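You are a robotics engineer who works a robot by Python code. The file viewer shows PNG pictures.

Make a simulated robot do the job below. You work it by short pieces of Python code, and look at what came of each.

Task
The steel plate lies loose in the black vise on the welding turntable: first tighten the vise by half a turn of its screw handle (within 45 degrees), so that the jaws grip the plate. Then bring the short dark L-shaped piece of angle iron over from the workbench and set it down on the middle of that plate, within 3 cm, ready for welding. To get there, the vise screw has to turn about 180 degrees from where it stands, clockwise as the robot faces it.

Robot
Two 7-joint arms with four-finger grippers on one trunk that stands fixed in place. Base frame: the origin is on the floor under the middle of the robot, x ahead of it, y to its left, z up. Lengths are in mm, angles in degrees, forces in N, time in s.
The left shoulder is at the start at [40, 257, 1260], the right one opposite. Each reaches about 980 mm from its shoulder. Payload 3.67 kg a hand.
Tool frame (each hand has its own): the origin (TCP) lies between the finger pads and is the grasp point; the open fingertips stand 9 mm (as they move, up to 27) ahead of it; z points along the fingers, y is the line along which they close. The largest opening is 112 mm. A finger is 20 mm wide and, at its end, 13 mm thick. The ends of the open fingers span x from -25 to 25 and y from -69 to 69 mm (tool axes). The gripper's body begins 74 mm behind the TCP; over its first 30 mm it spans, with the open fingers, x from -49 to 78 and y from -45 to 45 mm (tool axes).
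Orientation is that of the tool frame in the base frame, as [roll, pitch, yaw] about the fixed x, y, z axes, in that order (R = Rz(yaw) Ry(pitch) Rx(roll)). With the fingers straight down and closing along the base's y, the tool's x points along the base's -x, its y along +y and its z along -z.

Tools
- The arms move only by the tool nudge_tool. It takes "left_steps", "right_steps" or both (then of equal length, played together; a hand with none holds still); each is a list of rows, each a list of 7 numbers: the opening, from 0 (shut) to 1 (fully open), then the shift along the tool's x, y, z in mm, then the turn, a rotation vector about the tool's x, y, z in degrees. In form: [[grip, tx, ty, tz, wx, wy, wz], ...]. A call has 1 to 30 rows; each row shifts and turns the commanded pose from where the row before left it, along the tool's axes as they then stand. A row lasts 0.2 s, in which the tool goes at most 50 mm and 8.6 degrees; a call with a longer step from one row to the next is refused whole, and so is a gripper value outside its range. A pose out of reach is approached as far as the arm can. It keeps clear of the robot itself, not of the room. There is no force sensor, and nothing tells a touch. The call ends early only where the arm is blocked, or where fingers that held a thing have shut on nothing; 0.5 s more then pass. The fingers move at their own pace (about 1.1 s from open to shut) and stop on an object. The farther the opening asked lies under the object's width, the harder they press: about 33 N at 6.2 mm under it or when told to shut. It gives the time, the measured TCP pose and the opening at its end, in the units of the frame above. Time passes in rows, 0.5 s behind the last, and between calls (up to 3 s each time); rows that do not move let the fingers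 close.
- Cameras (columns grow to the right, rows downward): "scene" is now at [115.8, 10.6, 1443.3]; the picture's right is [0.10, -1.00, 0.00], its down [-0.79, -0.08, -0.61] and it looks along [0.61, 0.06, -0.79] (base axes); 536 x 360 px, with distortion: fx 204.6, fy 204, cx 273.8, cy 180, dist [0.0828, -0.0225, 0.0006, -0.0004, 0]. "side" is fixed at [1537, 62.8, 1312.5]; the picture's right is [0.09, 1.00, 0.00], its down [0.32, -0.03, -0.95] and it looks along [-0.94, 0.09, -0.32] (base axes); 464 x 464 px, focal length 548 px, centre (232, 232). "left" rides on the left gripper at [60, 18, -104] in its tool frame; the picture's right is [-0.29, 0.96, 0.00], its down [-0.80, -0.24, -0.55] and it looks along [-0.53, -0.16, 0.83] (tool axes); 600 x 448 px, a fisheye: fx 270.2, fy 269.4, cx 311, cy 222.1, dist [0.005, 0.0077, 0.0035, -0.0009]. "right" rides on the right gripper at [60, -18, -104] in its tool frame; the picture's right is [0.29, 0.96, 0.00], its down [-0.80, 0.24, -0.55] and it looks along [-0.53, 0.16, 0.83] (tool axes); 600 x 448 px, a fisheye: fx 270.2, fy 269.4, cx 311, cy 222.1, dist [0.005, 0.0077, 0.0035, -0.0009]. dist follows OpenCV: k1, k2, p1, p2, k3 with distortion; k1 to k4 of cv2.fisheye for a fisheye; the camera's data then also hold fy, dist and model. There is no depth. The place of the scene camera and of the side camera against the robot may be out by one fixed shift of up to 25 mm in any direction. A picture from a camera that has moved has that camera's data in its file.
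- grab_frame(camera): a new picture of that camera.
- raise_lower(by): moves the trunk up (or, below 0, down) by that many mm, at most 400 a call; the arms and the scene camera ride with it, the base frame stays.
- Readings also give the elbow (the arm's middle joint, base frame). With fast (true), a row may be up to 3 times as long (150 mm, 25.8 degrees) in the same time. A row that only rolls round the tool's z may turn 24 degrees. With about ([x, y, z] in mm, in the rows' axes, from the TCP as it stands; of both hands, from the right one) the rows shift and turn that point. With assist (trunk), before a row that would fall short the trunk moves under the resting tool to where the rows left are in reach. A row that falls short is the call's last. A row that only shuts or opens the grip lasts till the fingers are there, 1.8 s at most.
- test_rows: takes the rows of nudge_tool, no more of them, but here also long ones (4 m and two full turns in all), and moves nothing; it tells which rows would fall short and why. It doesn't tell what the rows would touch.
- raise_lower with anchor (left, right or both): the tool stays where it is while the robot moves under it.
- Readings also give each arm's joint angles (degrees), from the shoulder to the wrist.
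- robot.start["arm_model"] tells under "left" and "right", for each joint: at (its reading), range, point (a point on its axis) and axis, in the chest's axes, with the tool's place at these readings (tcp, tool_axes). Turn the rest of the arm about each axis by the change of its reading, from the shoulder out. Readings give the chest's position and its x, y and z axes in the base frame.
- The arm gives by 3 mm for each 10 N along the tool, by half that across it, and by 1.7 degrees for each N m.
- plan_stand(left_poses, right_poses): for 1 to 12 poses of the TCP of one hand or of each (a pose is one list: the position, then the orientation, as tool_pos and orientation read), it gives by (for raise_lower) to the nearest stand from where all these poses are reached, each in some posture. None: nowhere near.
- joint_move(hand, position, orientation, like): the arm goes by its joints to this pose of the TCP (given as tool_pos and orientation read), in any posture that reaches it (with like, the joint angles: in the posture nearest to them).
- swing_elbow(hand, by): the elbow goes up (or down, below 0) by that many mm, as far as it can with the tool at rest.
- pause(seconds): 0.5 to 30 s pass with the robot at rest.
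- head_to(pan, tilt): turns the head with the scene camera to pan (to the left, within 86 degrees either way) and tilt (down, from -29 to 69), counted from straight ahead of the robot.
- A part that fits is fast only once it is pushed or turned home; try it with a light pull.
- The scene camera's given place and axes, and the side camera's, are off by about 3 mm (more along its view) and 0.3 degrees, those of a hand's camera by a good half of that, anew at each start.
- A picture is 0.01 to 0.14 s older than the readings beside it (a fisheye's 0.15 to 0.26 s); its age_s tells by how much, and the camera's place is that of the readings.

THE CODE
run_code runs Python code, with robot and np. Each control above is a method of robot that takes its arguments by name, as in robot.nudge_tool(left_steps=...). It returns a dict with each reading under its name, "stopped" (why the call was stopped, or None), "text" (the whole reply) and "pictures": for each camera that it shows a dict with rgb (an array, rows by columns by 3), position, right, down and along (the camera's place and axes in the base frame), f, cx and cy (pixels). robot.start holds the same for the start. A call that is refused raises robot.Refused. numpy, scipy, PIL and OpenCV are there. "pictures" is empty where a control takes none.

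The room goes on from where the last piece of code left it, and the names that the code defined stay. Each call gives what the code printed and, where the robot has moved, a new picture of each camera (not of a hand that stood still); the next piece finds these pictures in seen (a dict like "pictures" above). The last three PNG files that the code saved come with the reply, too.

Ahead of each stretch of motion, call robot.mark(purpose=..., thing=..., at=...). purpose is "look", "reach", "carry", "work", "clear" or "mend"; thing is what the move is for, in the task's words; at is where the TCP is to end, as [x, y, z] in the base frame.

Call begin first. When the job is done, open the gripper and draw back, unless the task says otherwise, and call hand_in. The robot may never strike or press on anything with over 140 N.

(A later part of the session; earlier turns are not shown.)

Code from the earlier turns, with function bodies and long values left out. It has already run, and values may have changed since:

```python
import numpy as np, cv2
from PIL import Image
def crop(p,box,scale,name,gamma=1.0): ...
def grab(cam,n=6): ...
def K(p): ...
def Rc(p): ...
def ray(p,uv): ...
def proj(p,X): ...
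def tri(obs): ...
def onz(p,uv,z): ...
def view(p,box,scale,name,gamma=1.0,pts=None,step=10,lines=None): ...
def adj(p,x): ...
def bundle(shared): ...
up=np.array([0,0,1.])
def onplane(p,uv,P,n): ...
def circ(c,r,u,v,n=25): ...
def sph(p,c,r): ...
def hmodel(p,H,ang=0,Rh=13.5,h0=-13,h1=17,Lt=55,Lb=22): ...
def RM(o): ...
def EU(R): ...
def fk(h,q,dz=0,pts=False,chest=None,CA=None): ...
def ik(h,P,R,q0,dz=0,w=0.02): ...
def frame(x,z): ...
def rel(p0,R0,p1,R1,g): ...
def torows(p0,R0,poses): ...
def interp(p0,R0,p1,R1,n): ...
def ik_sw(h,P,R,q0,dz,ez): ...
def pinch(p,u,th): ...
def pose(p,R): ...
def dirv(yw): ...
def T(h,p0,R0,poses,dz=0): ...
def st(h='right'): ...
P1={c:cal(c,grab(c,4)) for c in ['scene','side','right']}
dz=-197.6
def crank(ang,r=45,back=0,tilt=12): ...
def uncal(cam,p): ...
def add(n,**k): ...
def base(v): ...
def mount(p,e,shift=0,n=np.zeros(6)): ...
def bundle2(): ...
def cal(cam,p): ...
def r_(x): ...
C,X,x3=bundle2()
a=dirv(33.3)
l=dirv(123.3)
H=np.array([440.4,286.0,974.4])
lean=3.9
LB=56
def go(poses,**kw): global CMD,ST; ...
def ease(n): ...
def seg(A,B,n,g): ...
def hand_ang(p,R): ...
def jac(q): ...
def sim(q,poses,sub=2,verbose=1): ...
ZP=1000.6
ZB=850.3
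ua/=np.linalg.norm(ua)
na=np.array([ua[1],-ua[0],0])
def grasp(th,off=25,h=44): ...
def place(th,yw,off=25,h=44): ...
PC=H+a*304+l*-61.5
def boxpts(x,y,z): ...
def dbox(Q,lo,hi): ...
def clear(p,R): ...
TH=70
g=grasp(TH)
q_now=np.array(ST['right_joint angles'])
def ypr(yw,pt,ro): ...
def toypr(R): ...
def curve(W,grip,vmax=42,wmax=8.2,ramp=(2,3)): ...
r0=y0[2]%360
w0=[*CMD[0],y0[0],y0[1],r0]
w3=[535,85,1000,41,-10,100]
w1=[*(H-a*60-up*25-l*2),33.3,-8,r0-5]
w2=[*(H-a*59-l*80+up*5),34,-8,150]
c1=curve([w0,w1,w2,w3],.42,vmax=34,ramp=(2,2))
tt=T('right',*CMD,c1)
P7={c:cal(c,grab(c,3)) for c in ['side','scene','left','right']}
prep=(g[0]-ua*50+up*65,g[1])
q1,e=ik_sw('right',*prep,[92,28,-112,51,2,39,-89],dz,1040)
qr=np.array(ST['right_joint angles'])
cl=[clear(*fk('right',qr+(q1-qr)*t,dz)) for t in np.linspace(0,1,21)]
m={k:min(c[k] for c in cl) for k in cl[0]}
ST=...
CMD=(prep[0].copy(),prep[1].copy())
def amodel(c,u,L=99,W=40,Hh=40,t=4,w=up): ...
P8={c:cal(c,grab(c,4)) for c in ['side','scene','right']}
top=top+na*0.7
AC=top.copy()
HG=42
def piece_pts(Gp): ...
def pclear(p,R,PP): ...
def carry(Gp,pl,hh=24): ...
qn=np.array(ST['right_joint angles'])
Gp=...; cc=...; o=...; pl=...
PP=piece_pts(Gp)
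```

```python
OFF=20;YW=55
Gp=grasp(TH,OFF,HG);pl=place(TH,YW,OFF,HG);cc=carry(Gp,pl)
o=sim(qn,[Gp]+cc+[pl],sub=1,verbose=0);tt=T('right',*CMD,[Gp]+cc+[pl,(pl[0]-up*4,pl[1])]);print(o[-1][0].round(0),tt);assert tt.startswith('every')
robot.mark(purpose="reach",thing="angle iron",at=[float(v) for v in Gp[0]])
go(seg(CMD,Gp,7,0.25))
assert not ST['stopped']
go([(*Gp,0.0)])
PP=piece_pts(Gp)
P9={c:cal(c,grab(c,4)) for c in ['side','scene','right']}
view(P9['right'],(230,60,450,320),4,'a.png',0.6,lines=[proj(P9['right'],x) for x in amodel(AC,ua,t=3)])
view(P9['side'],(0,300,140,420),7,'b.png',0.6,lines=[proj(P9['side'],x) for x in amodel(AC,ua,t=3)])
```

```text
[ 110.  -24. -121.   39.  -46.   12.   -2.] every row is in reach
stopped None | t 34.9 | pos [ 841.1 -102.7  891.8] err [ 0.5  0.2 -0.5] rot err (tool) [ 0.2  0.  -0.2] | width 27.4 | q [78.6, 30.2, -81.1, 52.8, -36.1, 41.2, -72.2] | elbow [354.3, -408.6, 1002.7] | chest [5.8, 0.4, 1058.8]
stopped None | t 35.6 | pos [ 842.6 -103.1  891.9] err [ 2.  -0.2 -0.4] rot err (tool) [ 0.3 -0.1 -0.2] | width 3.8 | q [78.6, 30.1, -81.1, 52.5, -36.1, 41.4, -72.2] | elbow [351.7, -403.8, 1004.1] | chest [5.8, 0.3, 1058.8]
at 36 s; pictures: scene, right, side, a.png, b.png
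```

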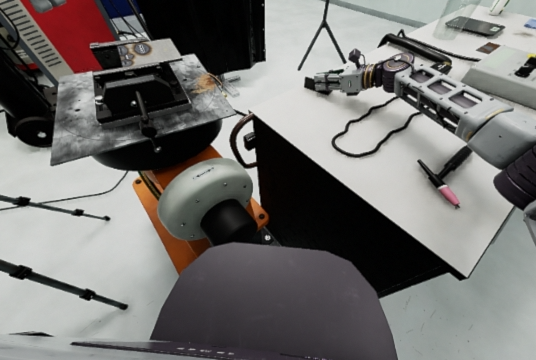

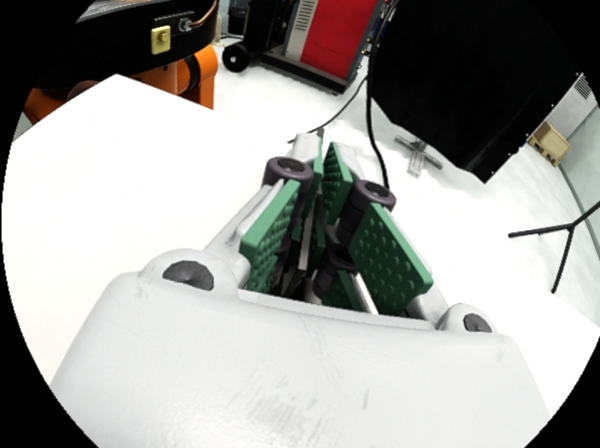

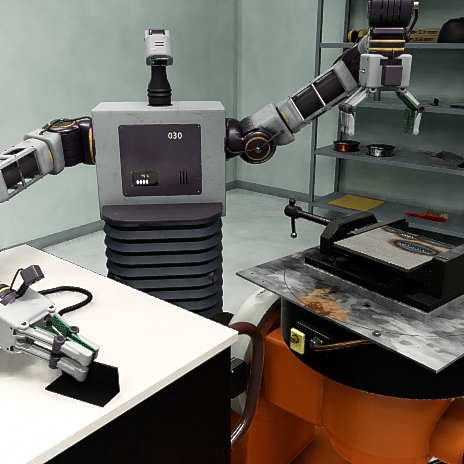

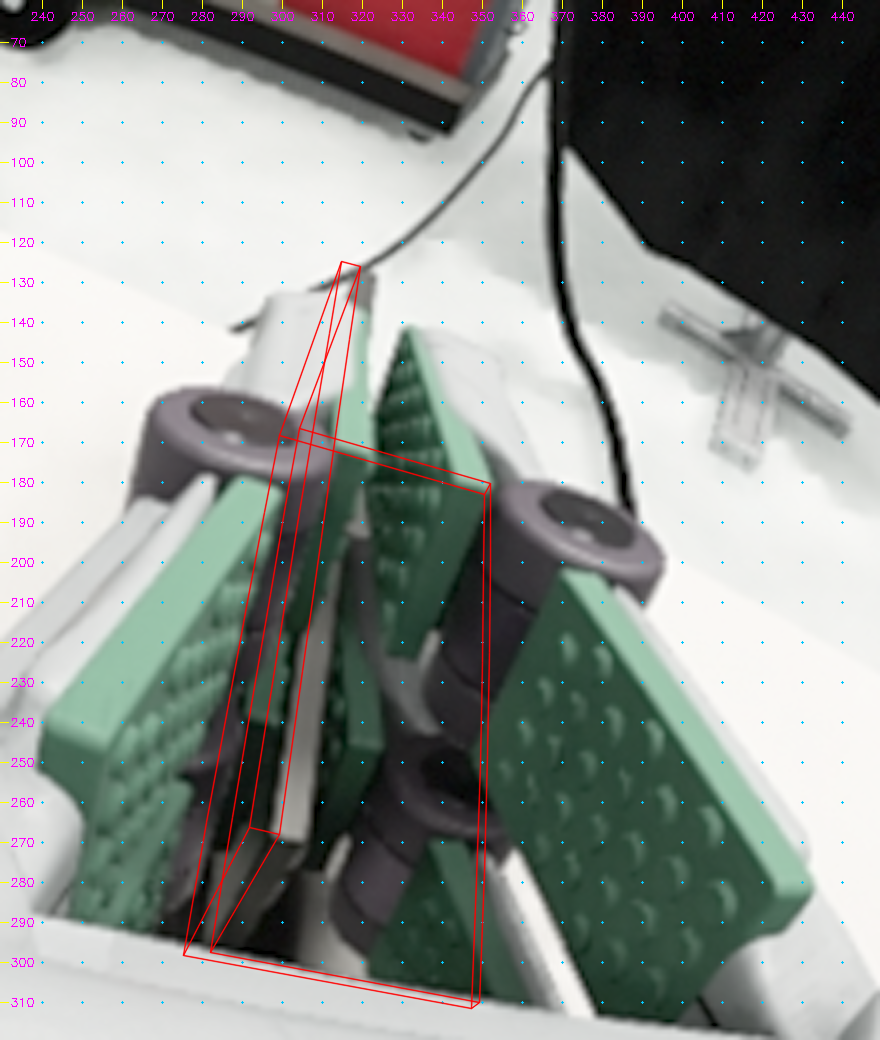

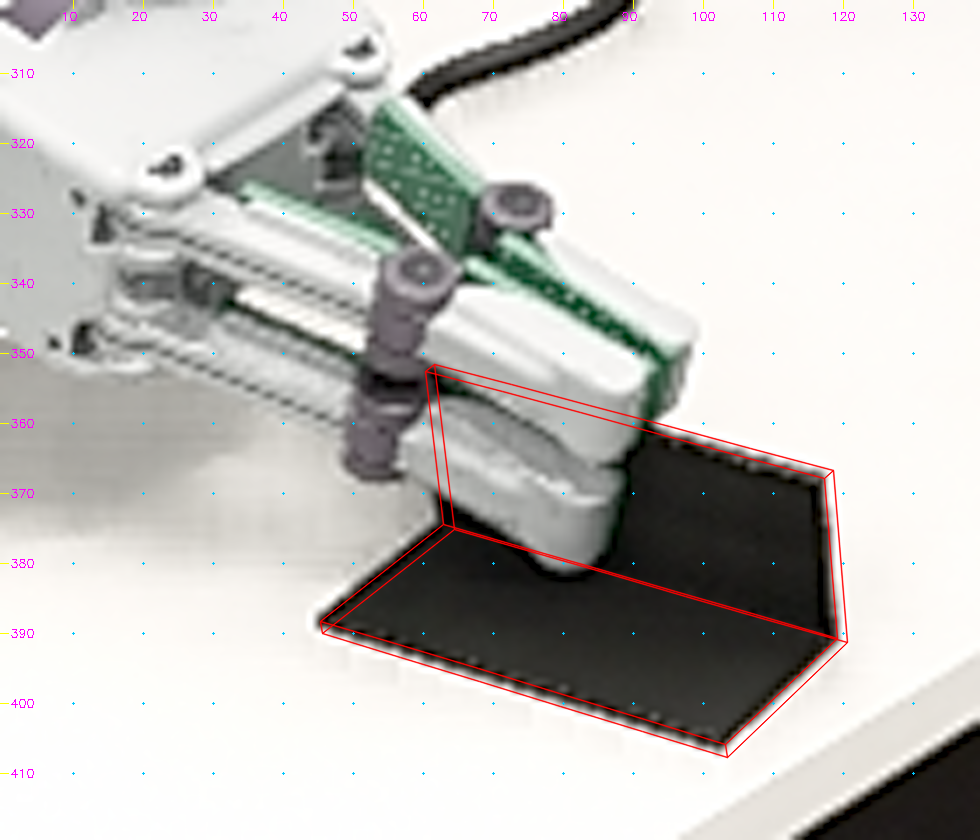

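```python
cc=carry(Gp,pl,hh=24)
tt=T('right',*CMD,cc+[pl]);print(tt);assert tt.startswith('every')
robot.mark(purpose="carry",thing="angle iron",at=[float(v) for v in pl[0]])
go(cc)
def held(pose_): return [pose_[0]+((x-Gp[0])@Gp[1])@pose_[1].T for x in amodel(AC,ua,t=3)]
P10={c:cal(c,grab(c,4)) for c in ['side','scene','right','left']}
view(P10['right'],(200,60,450,320),4,'a.png',0.6,lines=[proj(P10['right'],x) for x in held(CMD)],pts=proj(P10['right'],PC))
view(P10['side'],(310,160,464,290),7,'b.png',0.6,lines=[proj(P10['side'],x) for x in held(CMD)],pts=proj(P10['side'],PC))
view(P10['left'],(200,190,410,335),5,'c.png',0.8,lines=[proj(P10['left'],x) for x in held(CMD)],pts=proj(P10['left'],PC))
```

```text
every row is in reach
stopped None | t 41.7 | pos [ 706.2  392.4 1066.9] err [ 0.1 -0.2  0.3] rot err (tool) [0.  0.1 0.1] | width 3.8 | q [101.6, -18.9, -94.7, 41.5, -88.8, 22.9, 13.2] | elbow [354.1, -114.7, 1121.0] | chest [5.5, 3.1, 1058.8]
at 42 s; pictures: scene, right, side, a.png, b.png, c.png
```

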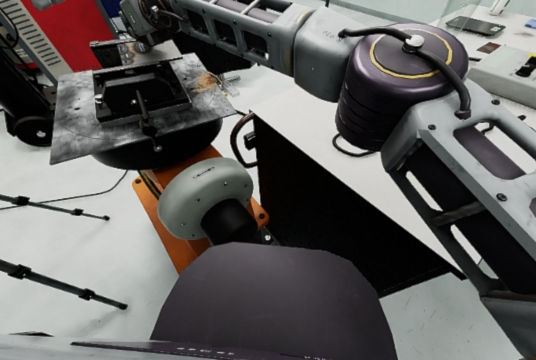

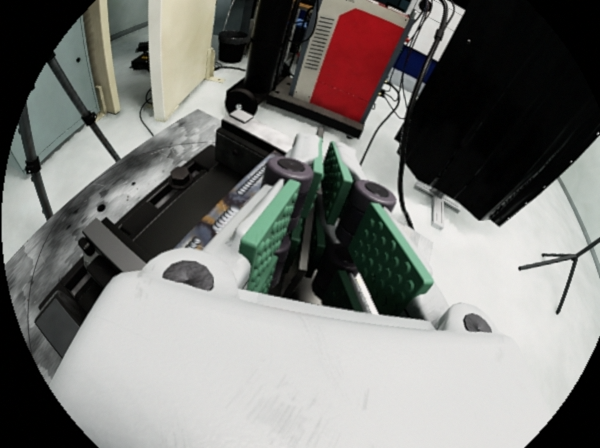

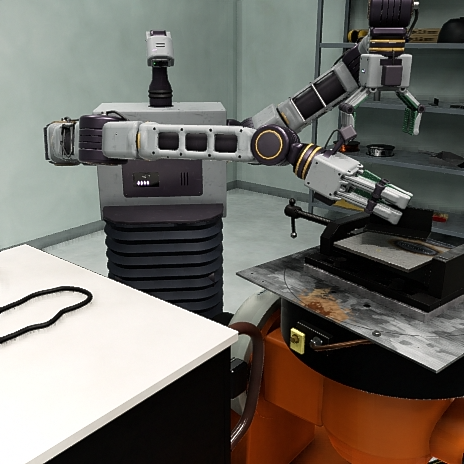

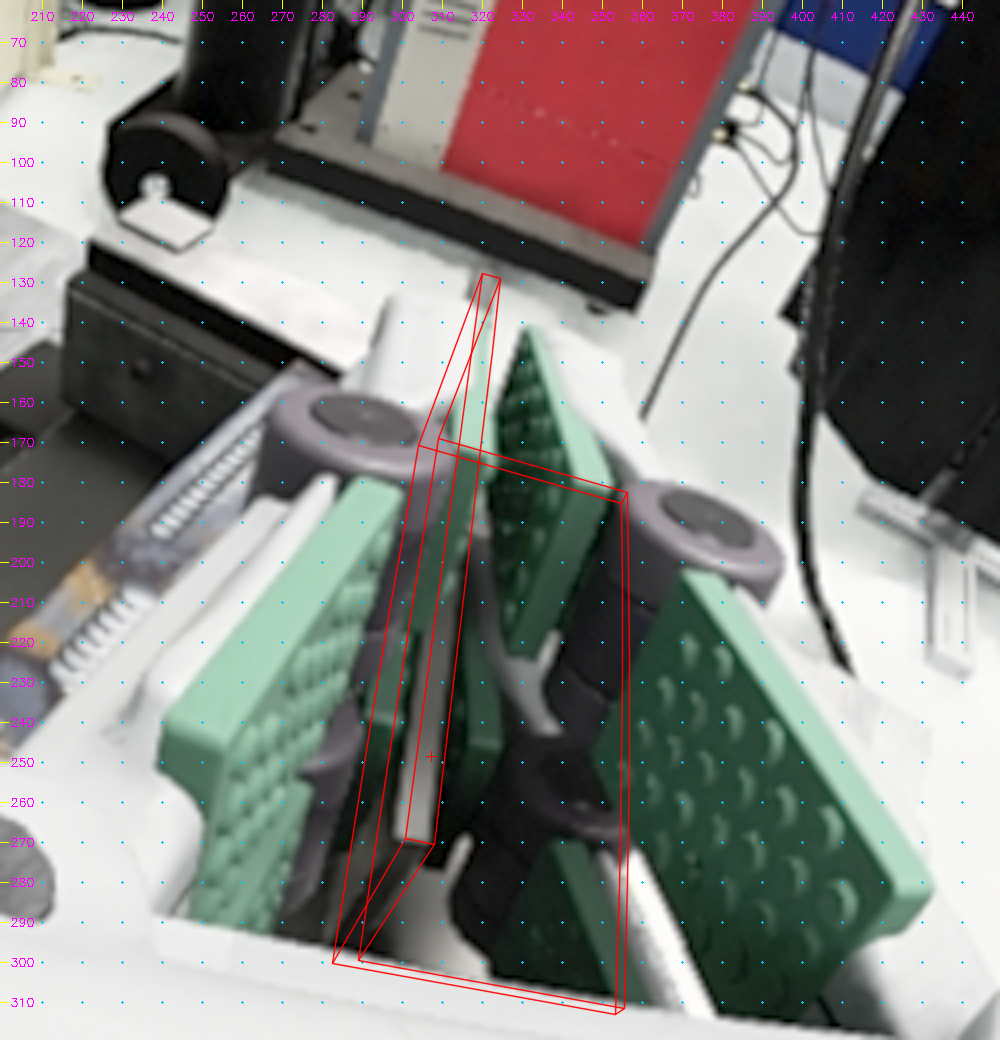

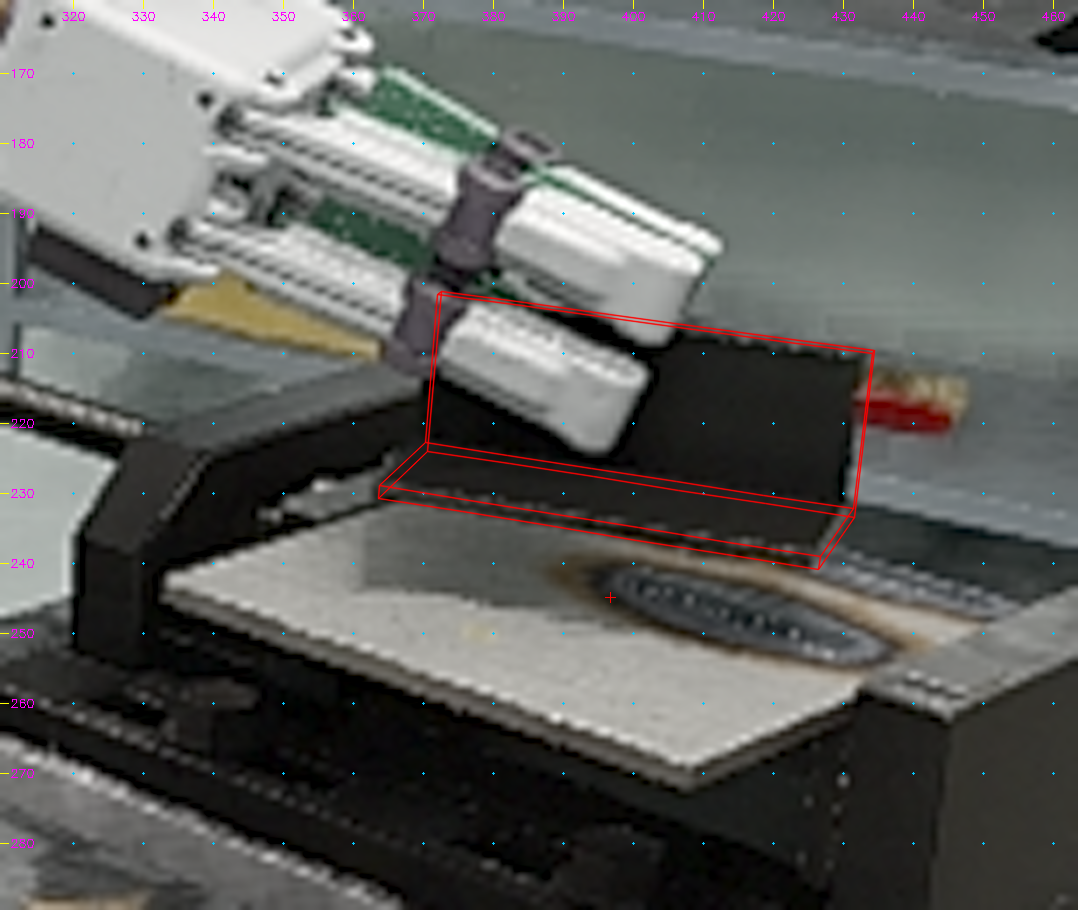

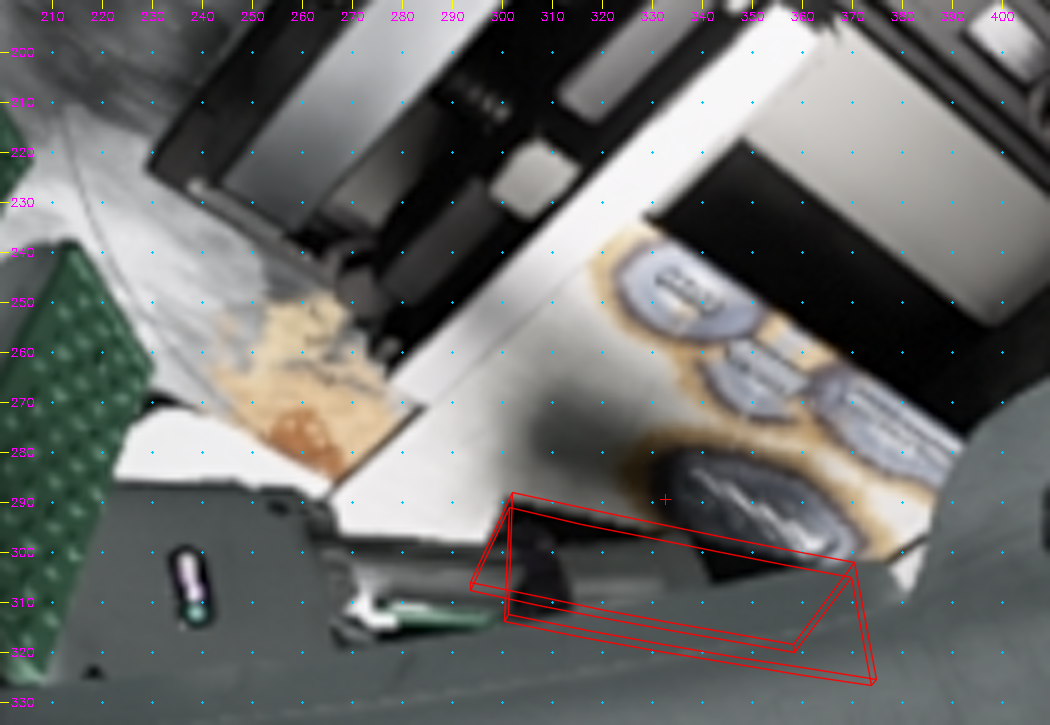

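```python
PL=(pl[0]-up*1.8,pl[1])
go(seg(CMD,PL,6,0.0))
P11={c:cal(c,grab(c,4)) for c in ['side','right','left']}
view(P11['right'],(200,60,450,320),4,'a.png',0.6,lines=[proj(P11['right'],x) for x in held(CMD)],pts=proj(P11['right'],PC))
view(P11['side'],(310,160,464,290),7,'b.png',0.6)
view(P11['left'],(200,190,410,335),5,'c.png',0.8)
```

```text
stopped None | t 43.2 | pos [ 706.2  392.7 1043.3] err [0.1 0.1 2.5] rot err (tool) [ 0.2 -0.1 -0.1] | width 3.8 | q [100.3, -18.5, -96.8, 42.7, -90.9, 20.8, 15.7] | elbow [360.7, -114.6, 1111.3] | chest [5.2, 3.0, 1058.8]
at 43 s; pictures: scene, right, side, a.png, b.png, c.png
```

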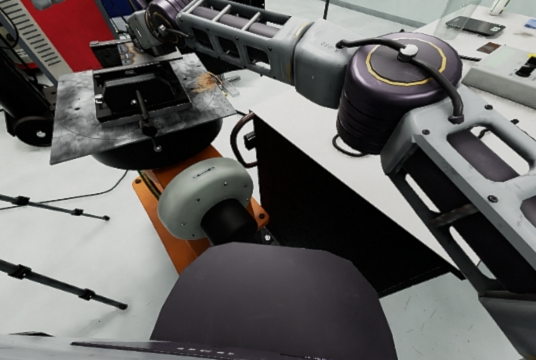

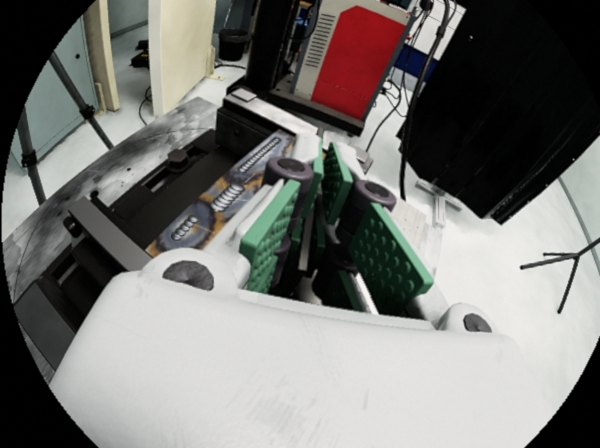

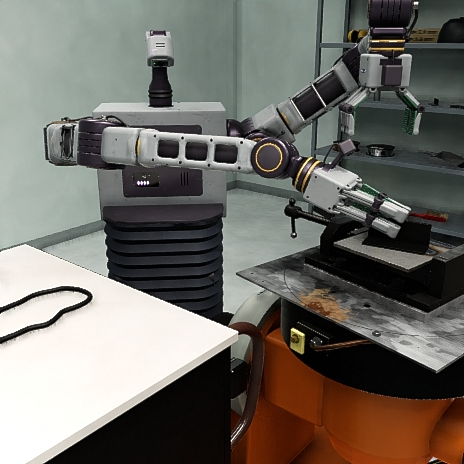

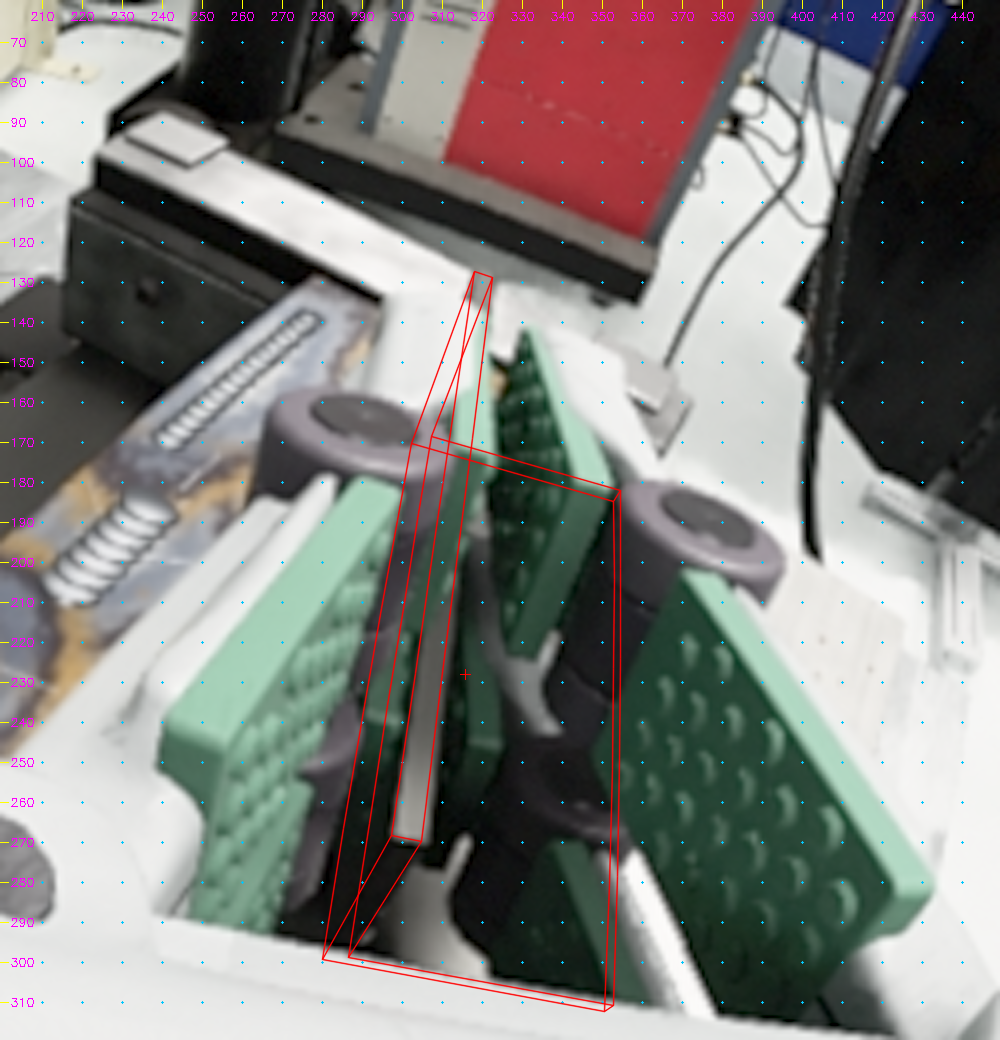

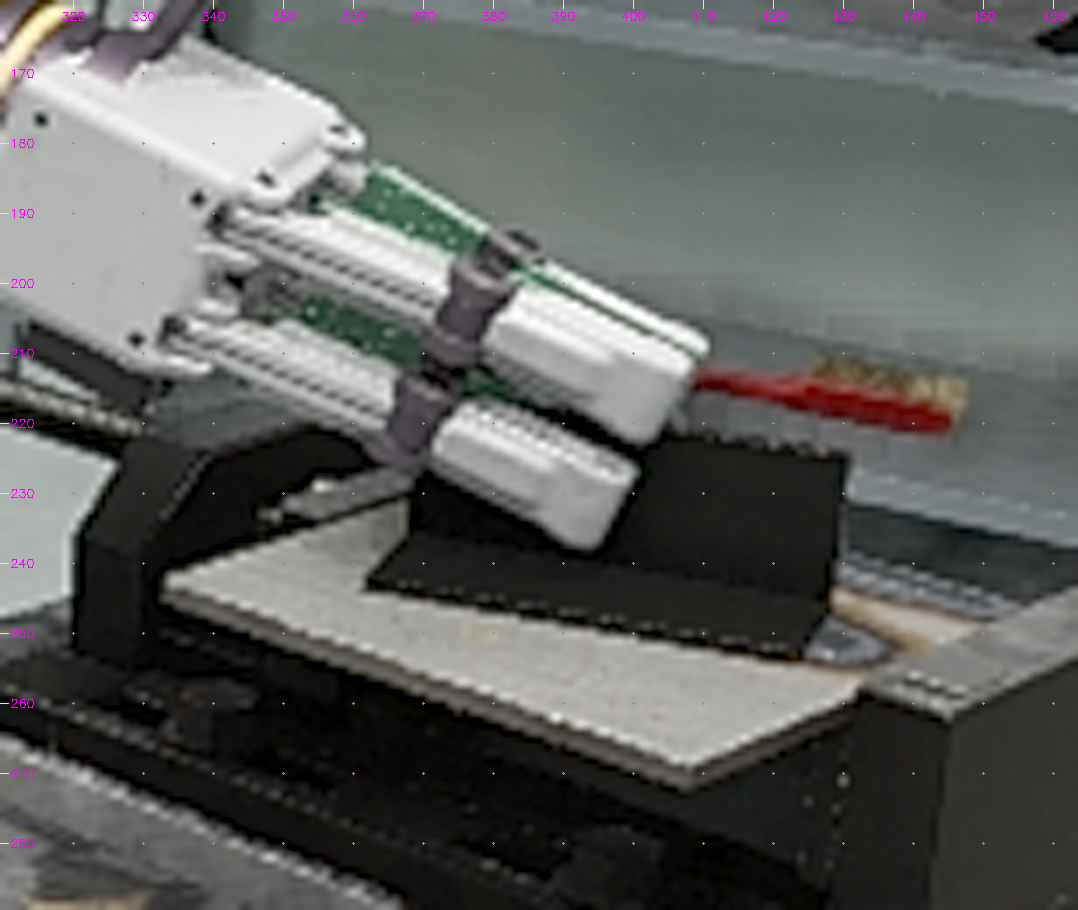

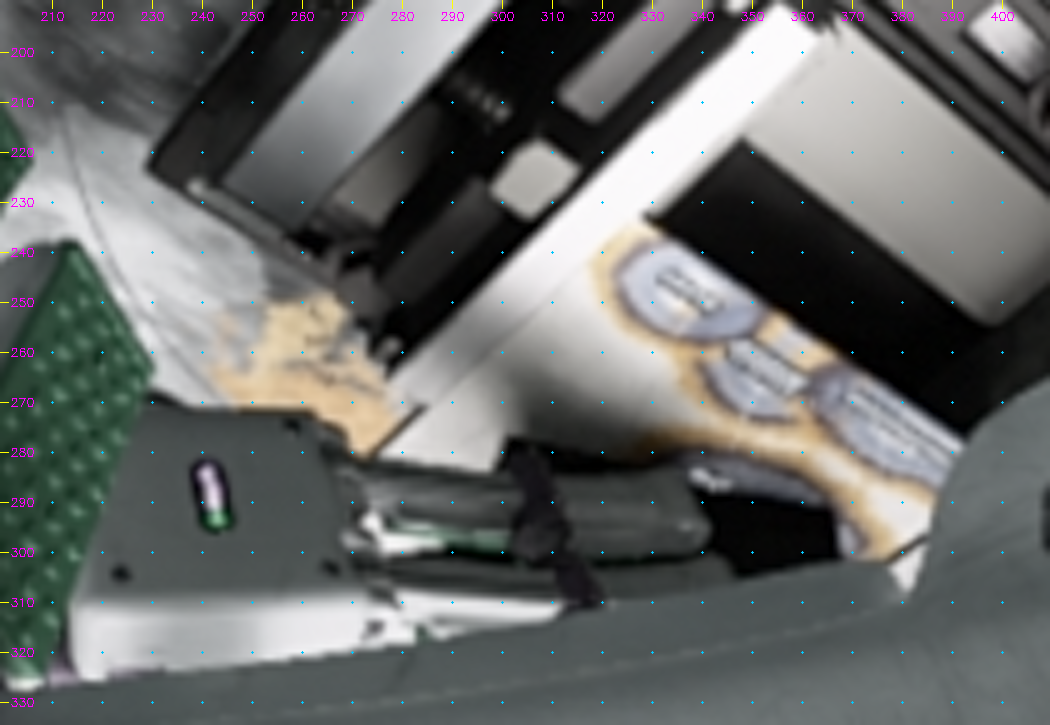

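```python
yp=toypr(CMD[1]);u2=dirv(YW)
W=[[*CMD[0],*yp],[*(CMD[0]-u2*55+up*38),*yp],[*(CMD[0]-u2*135+up*65-dirv(YW+90)*30),*yp]]
cr=curve(W,0.45,vmax=34,ramp=(2,2))
o=sim(ST['right_joint angles'],cr,verbose=3);tt=T('right',*CMD,cr);print(tt,[clear(p,R) for p,R,_ in cr][1::2])
assert tt.startswith('every') and min(x[1][3][2] for x in o)>1000
robot.mark(purpose="clear",thing="angle iron",at=[float(v) for v in cr[-1][0]])
go([(*CMD,0.45)]+cr)
P12={c:cal(c,grab(c,4)) for c in ['side','right','left','scene']}
plate=np.array([H+a*x+l*y for x,y in [(229,-133),(379,-133),(379,10),(229,10),(229,-133)]]);plate[:,2]=ZP
plate=np.vstack([np.linspace(plate[i],plate[i+1],8) for i in range(4)])
view(P12['right'],(190,60,400,240),5,'a.png',0.7,lines=[proj(P12['right'],x) for x in held(pl)+[plate]],pts=proj(P12['right'],PC))
view(P12['side'],(275,180,464,290),6,'b.png',0.6,lines=[proj(P12['side'],x) for x in held(pl)+[plate]]+hmodel(P12['side'],H,ang=lean+182,Lt=LB,h0=-11.5),pts=proj(P12['side'],PC))
view(P12['left'],(240,190,410,335),6,'c.png',0.8,pts=proj(P12['left'],PC))
```

```text
0 [100. -18. -97.  44. -91.  21.  17.] el [ 360. -118. 1116.] wr [ 581.  216. 1123.] tcp [ 701.  387. 1048.]
3 [ 110.   -3. -101.   68. -103.   21.   39.] el [ 370. -206. 1176.] wr [ 546.  154. 1165.] tcp [ 666.  324. 1090.]
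6 [ 113.    7. -101.   80. -106.   22.   43.] el [ 367. -270. 1194.] wr [ 534.   94. 1182.] tcp [ 653.  265. 1106.]
every row is in reach [{'table': 114, 'vise': 14, 'handle': 81, 'z': 175}, {'table': 143, 'vise': 43, 'handle': 93, 'z': 205}, {'table': 158, 'vise': 58, 'handle': 107, 'z': 219}]
stopped None | t 46.8 | pos [ 652.5  264.5 1106.6] err [-0.8 -0.3  0.8] rot err (tool) [-0.  -0.2 -0.1] | width 50.5 | q [113.1, 8.0, -100.5, 81.2, -106.7, 22.6, 43.3] | elbow [363.4, -276.0, 1193.8] | chest [5.3, 2.6, 1059.0]
at 47 s; pictures: scene, right, side, a.png, b.png, c.png
```

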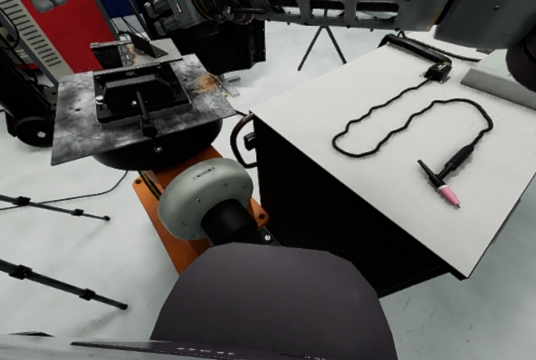

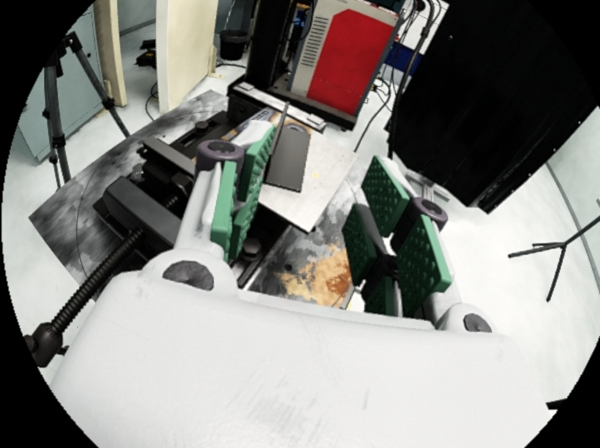

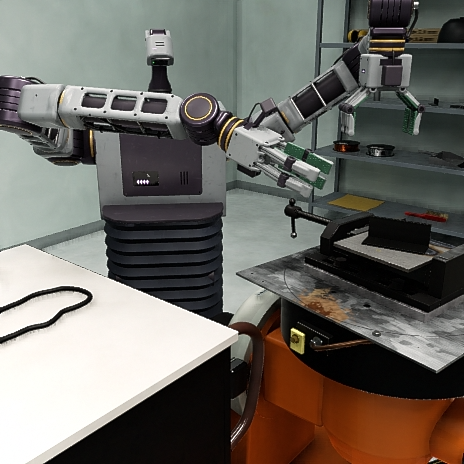

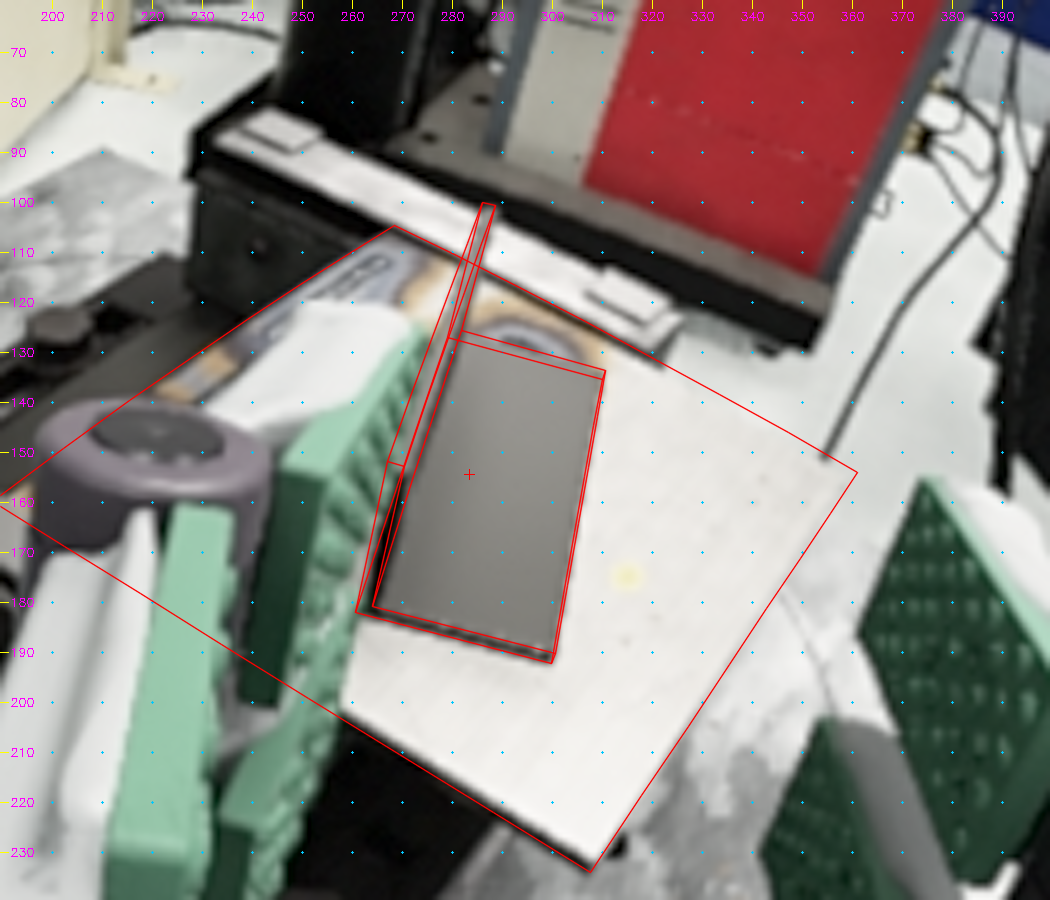

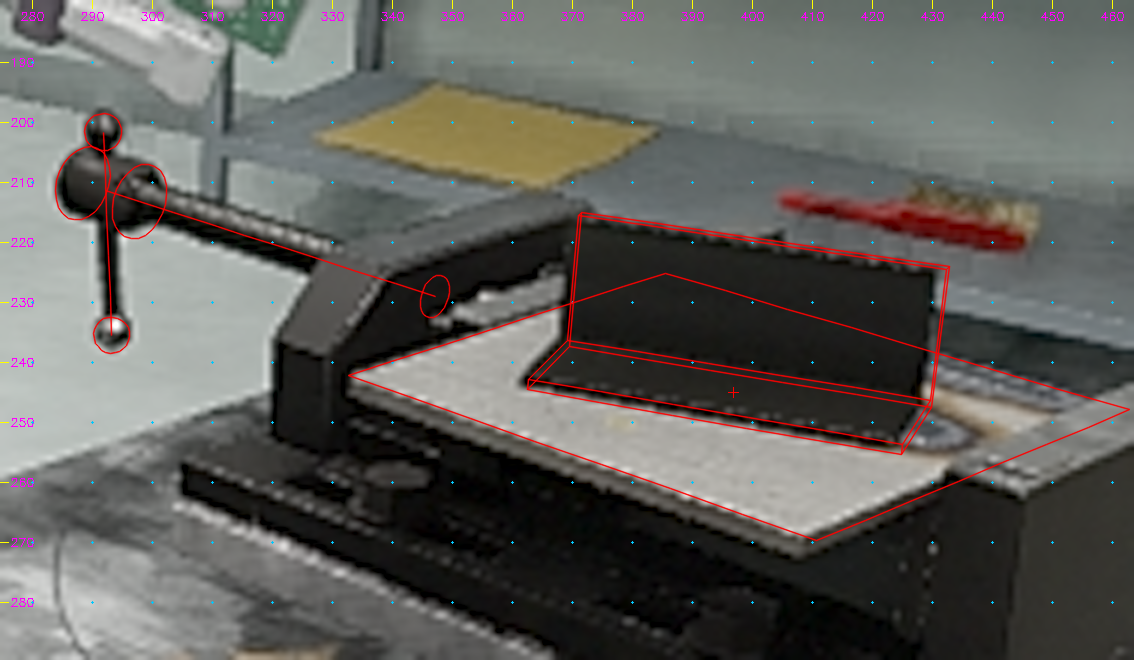

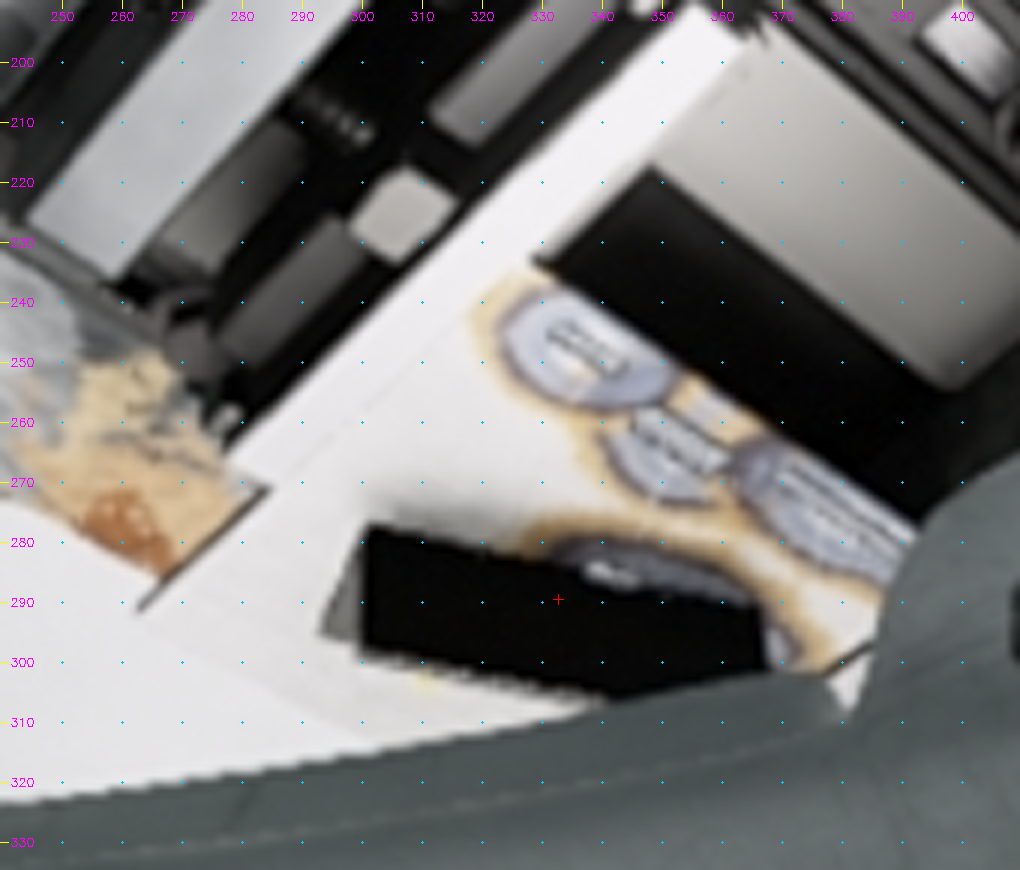

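```python
c_=(onz(P12['right'],(261,182.5),ZP)+onz(P12['right'],(310.7,134),ZP+3))/2
print('footprint centre off plate middle',np.linalg.norm((c_-PC)[:2]))
q=onplane(P12['side'],(293.3,234.7),H+a*1.5,a)-H;q0_=onplane(C['side'],(291.5,185.4),H,a)-H
print('turn',(np.degrees(np.arctan2(-q@l,q[2]))-np.degrees(np.arctan2(-q0_@l,q0_[2])))%360)
Image.fromarray(np.vstack([P1['scene']['rgb'],P12['scene']['rgb']])).resize((804,1080)).save('a.png')
```

```text
footprint centre off plate middle 5.850426569476138
turn 180.42285439991804
at 47 s; pictures: a.png
```

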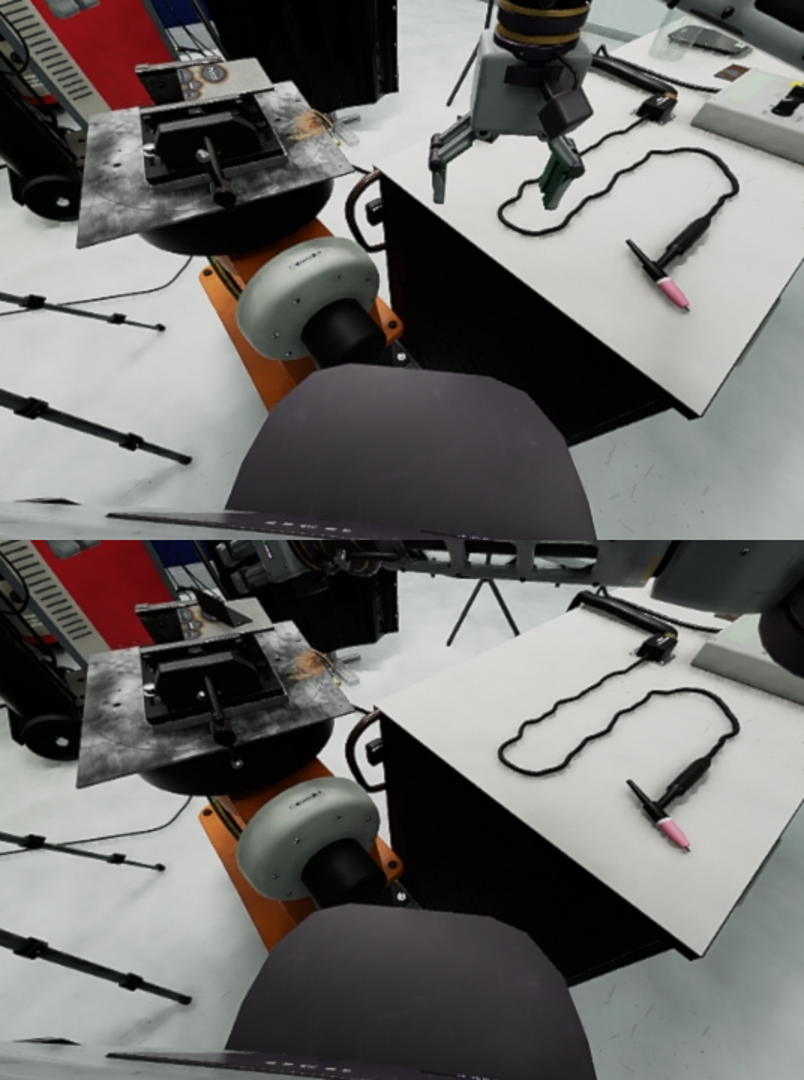

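Request:
hand_in()

```text
Handed in.
```

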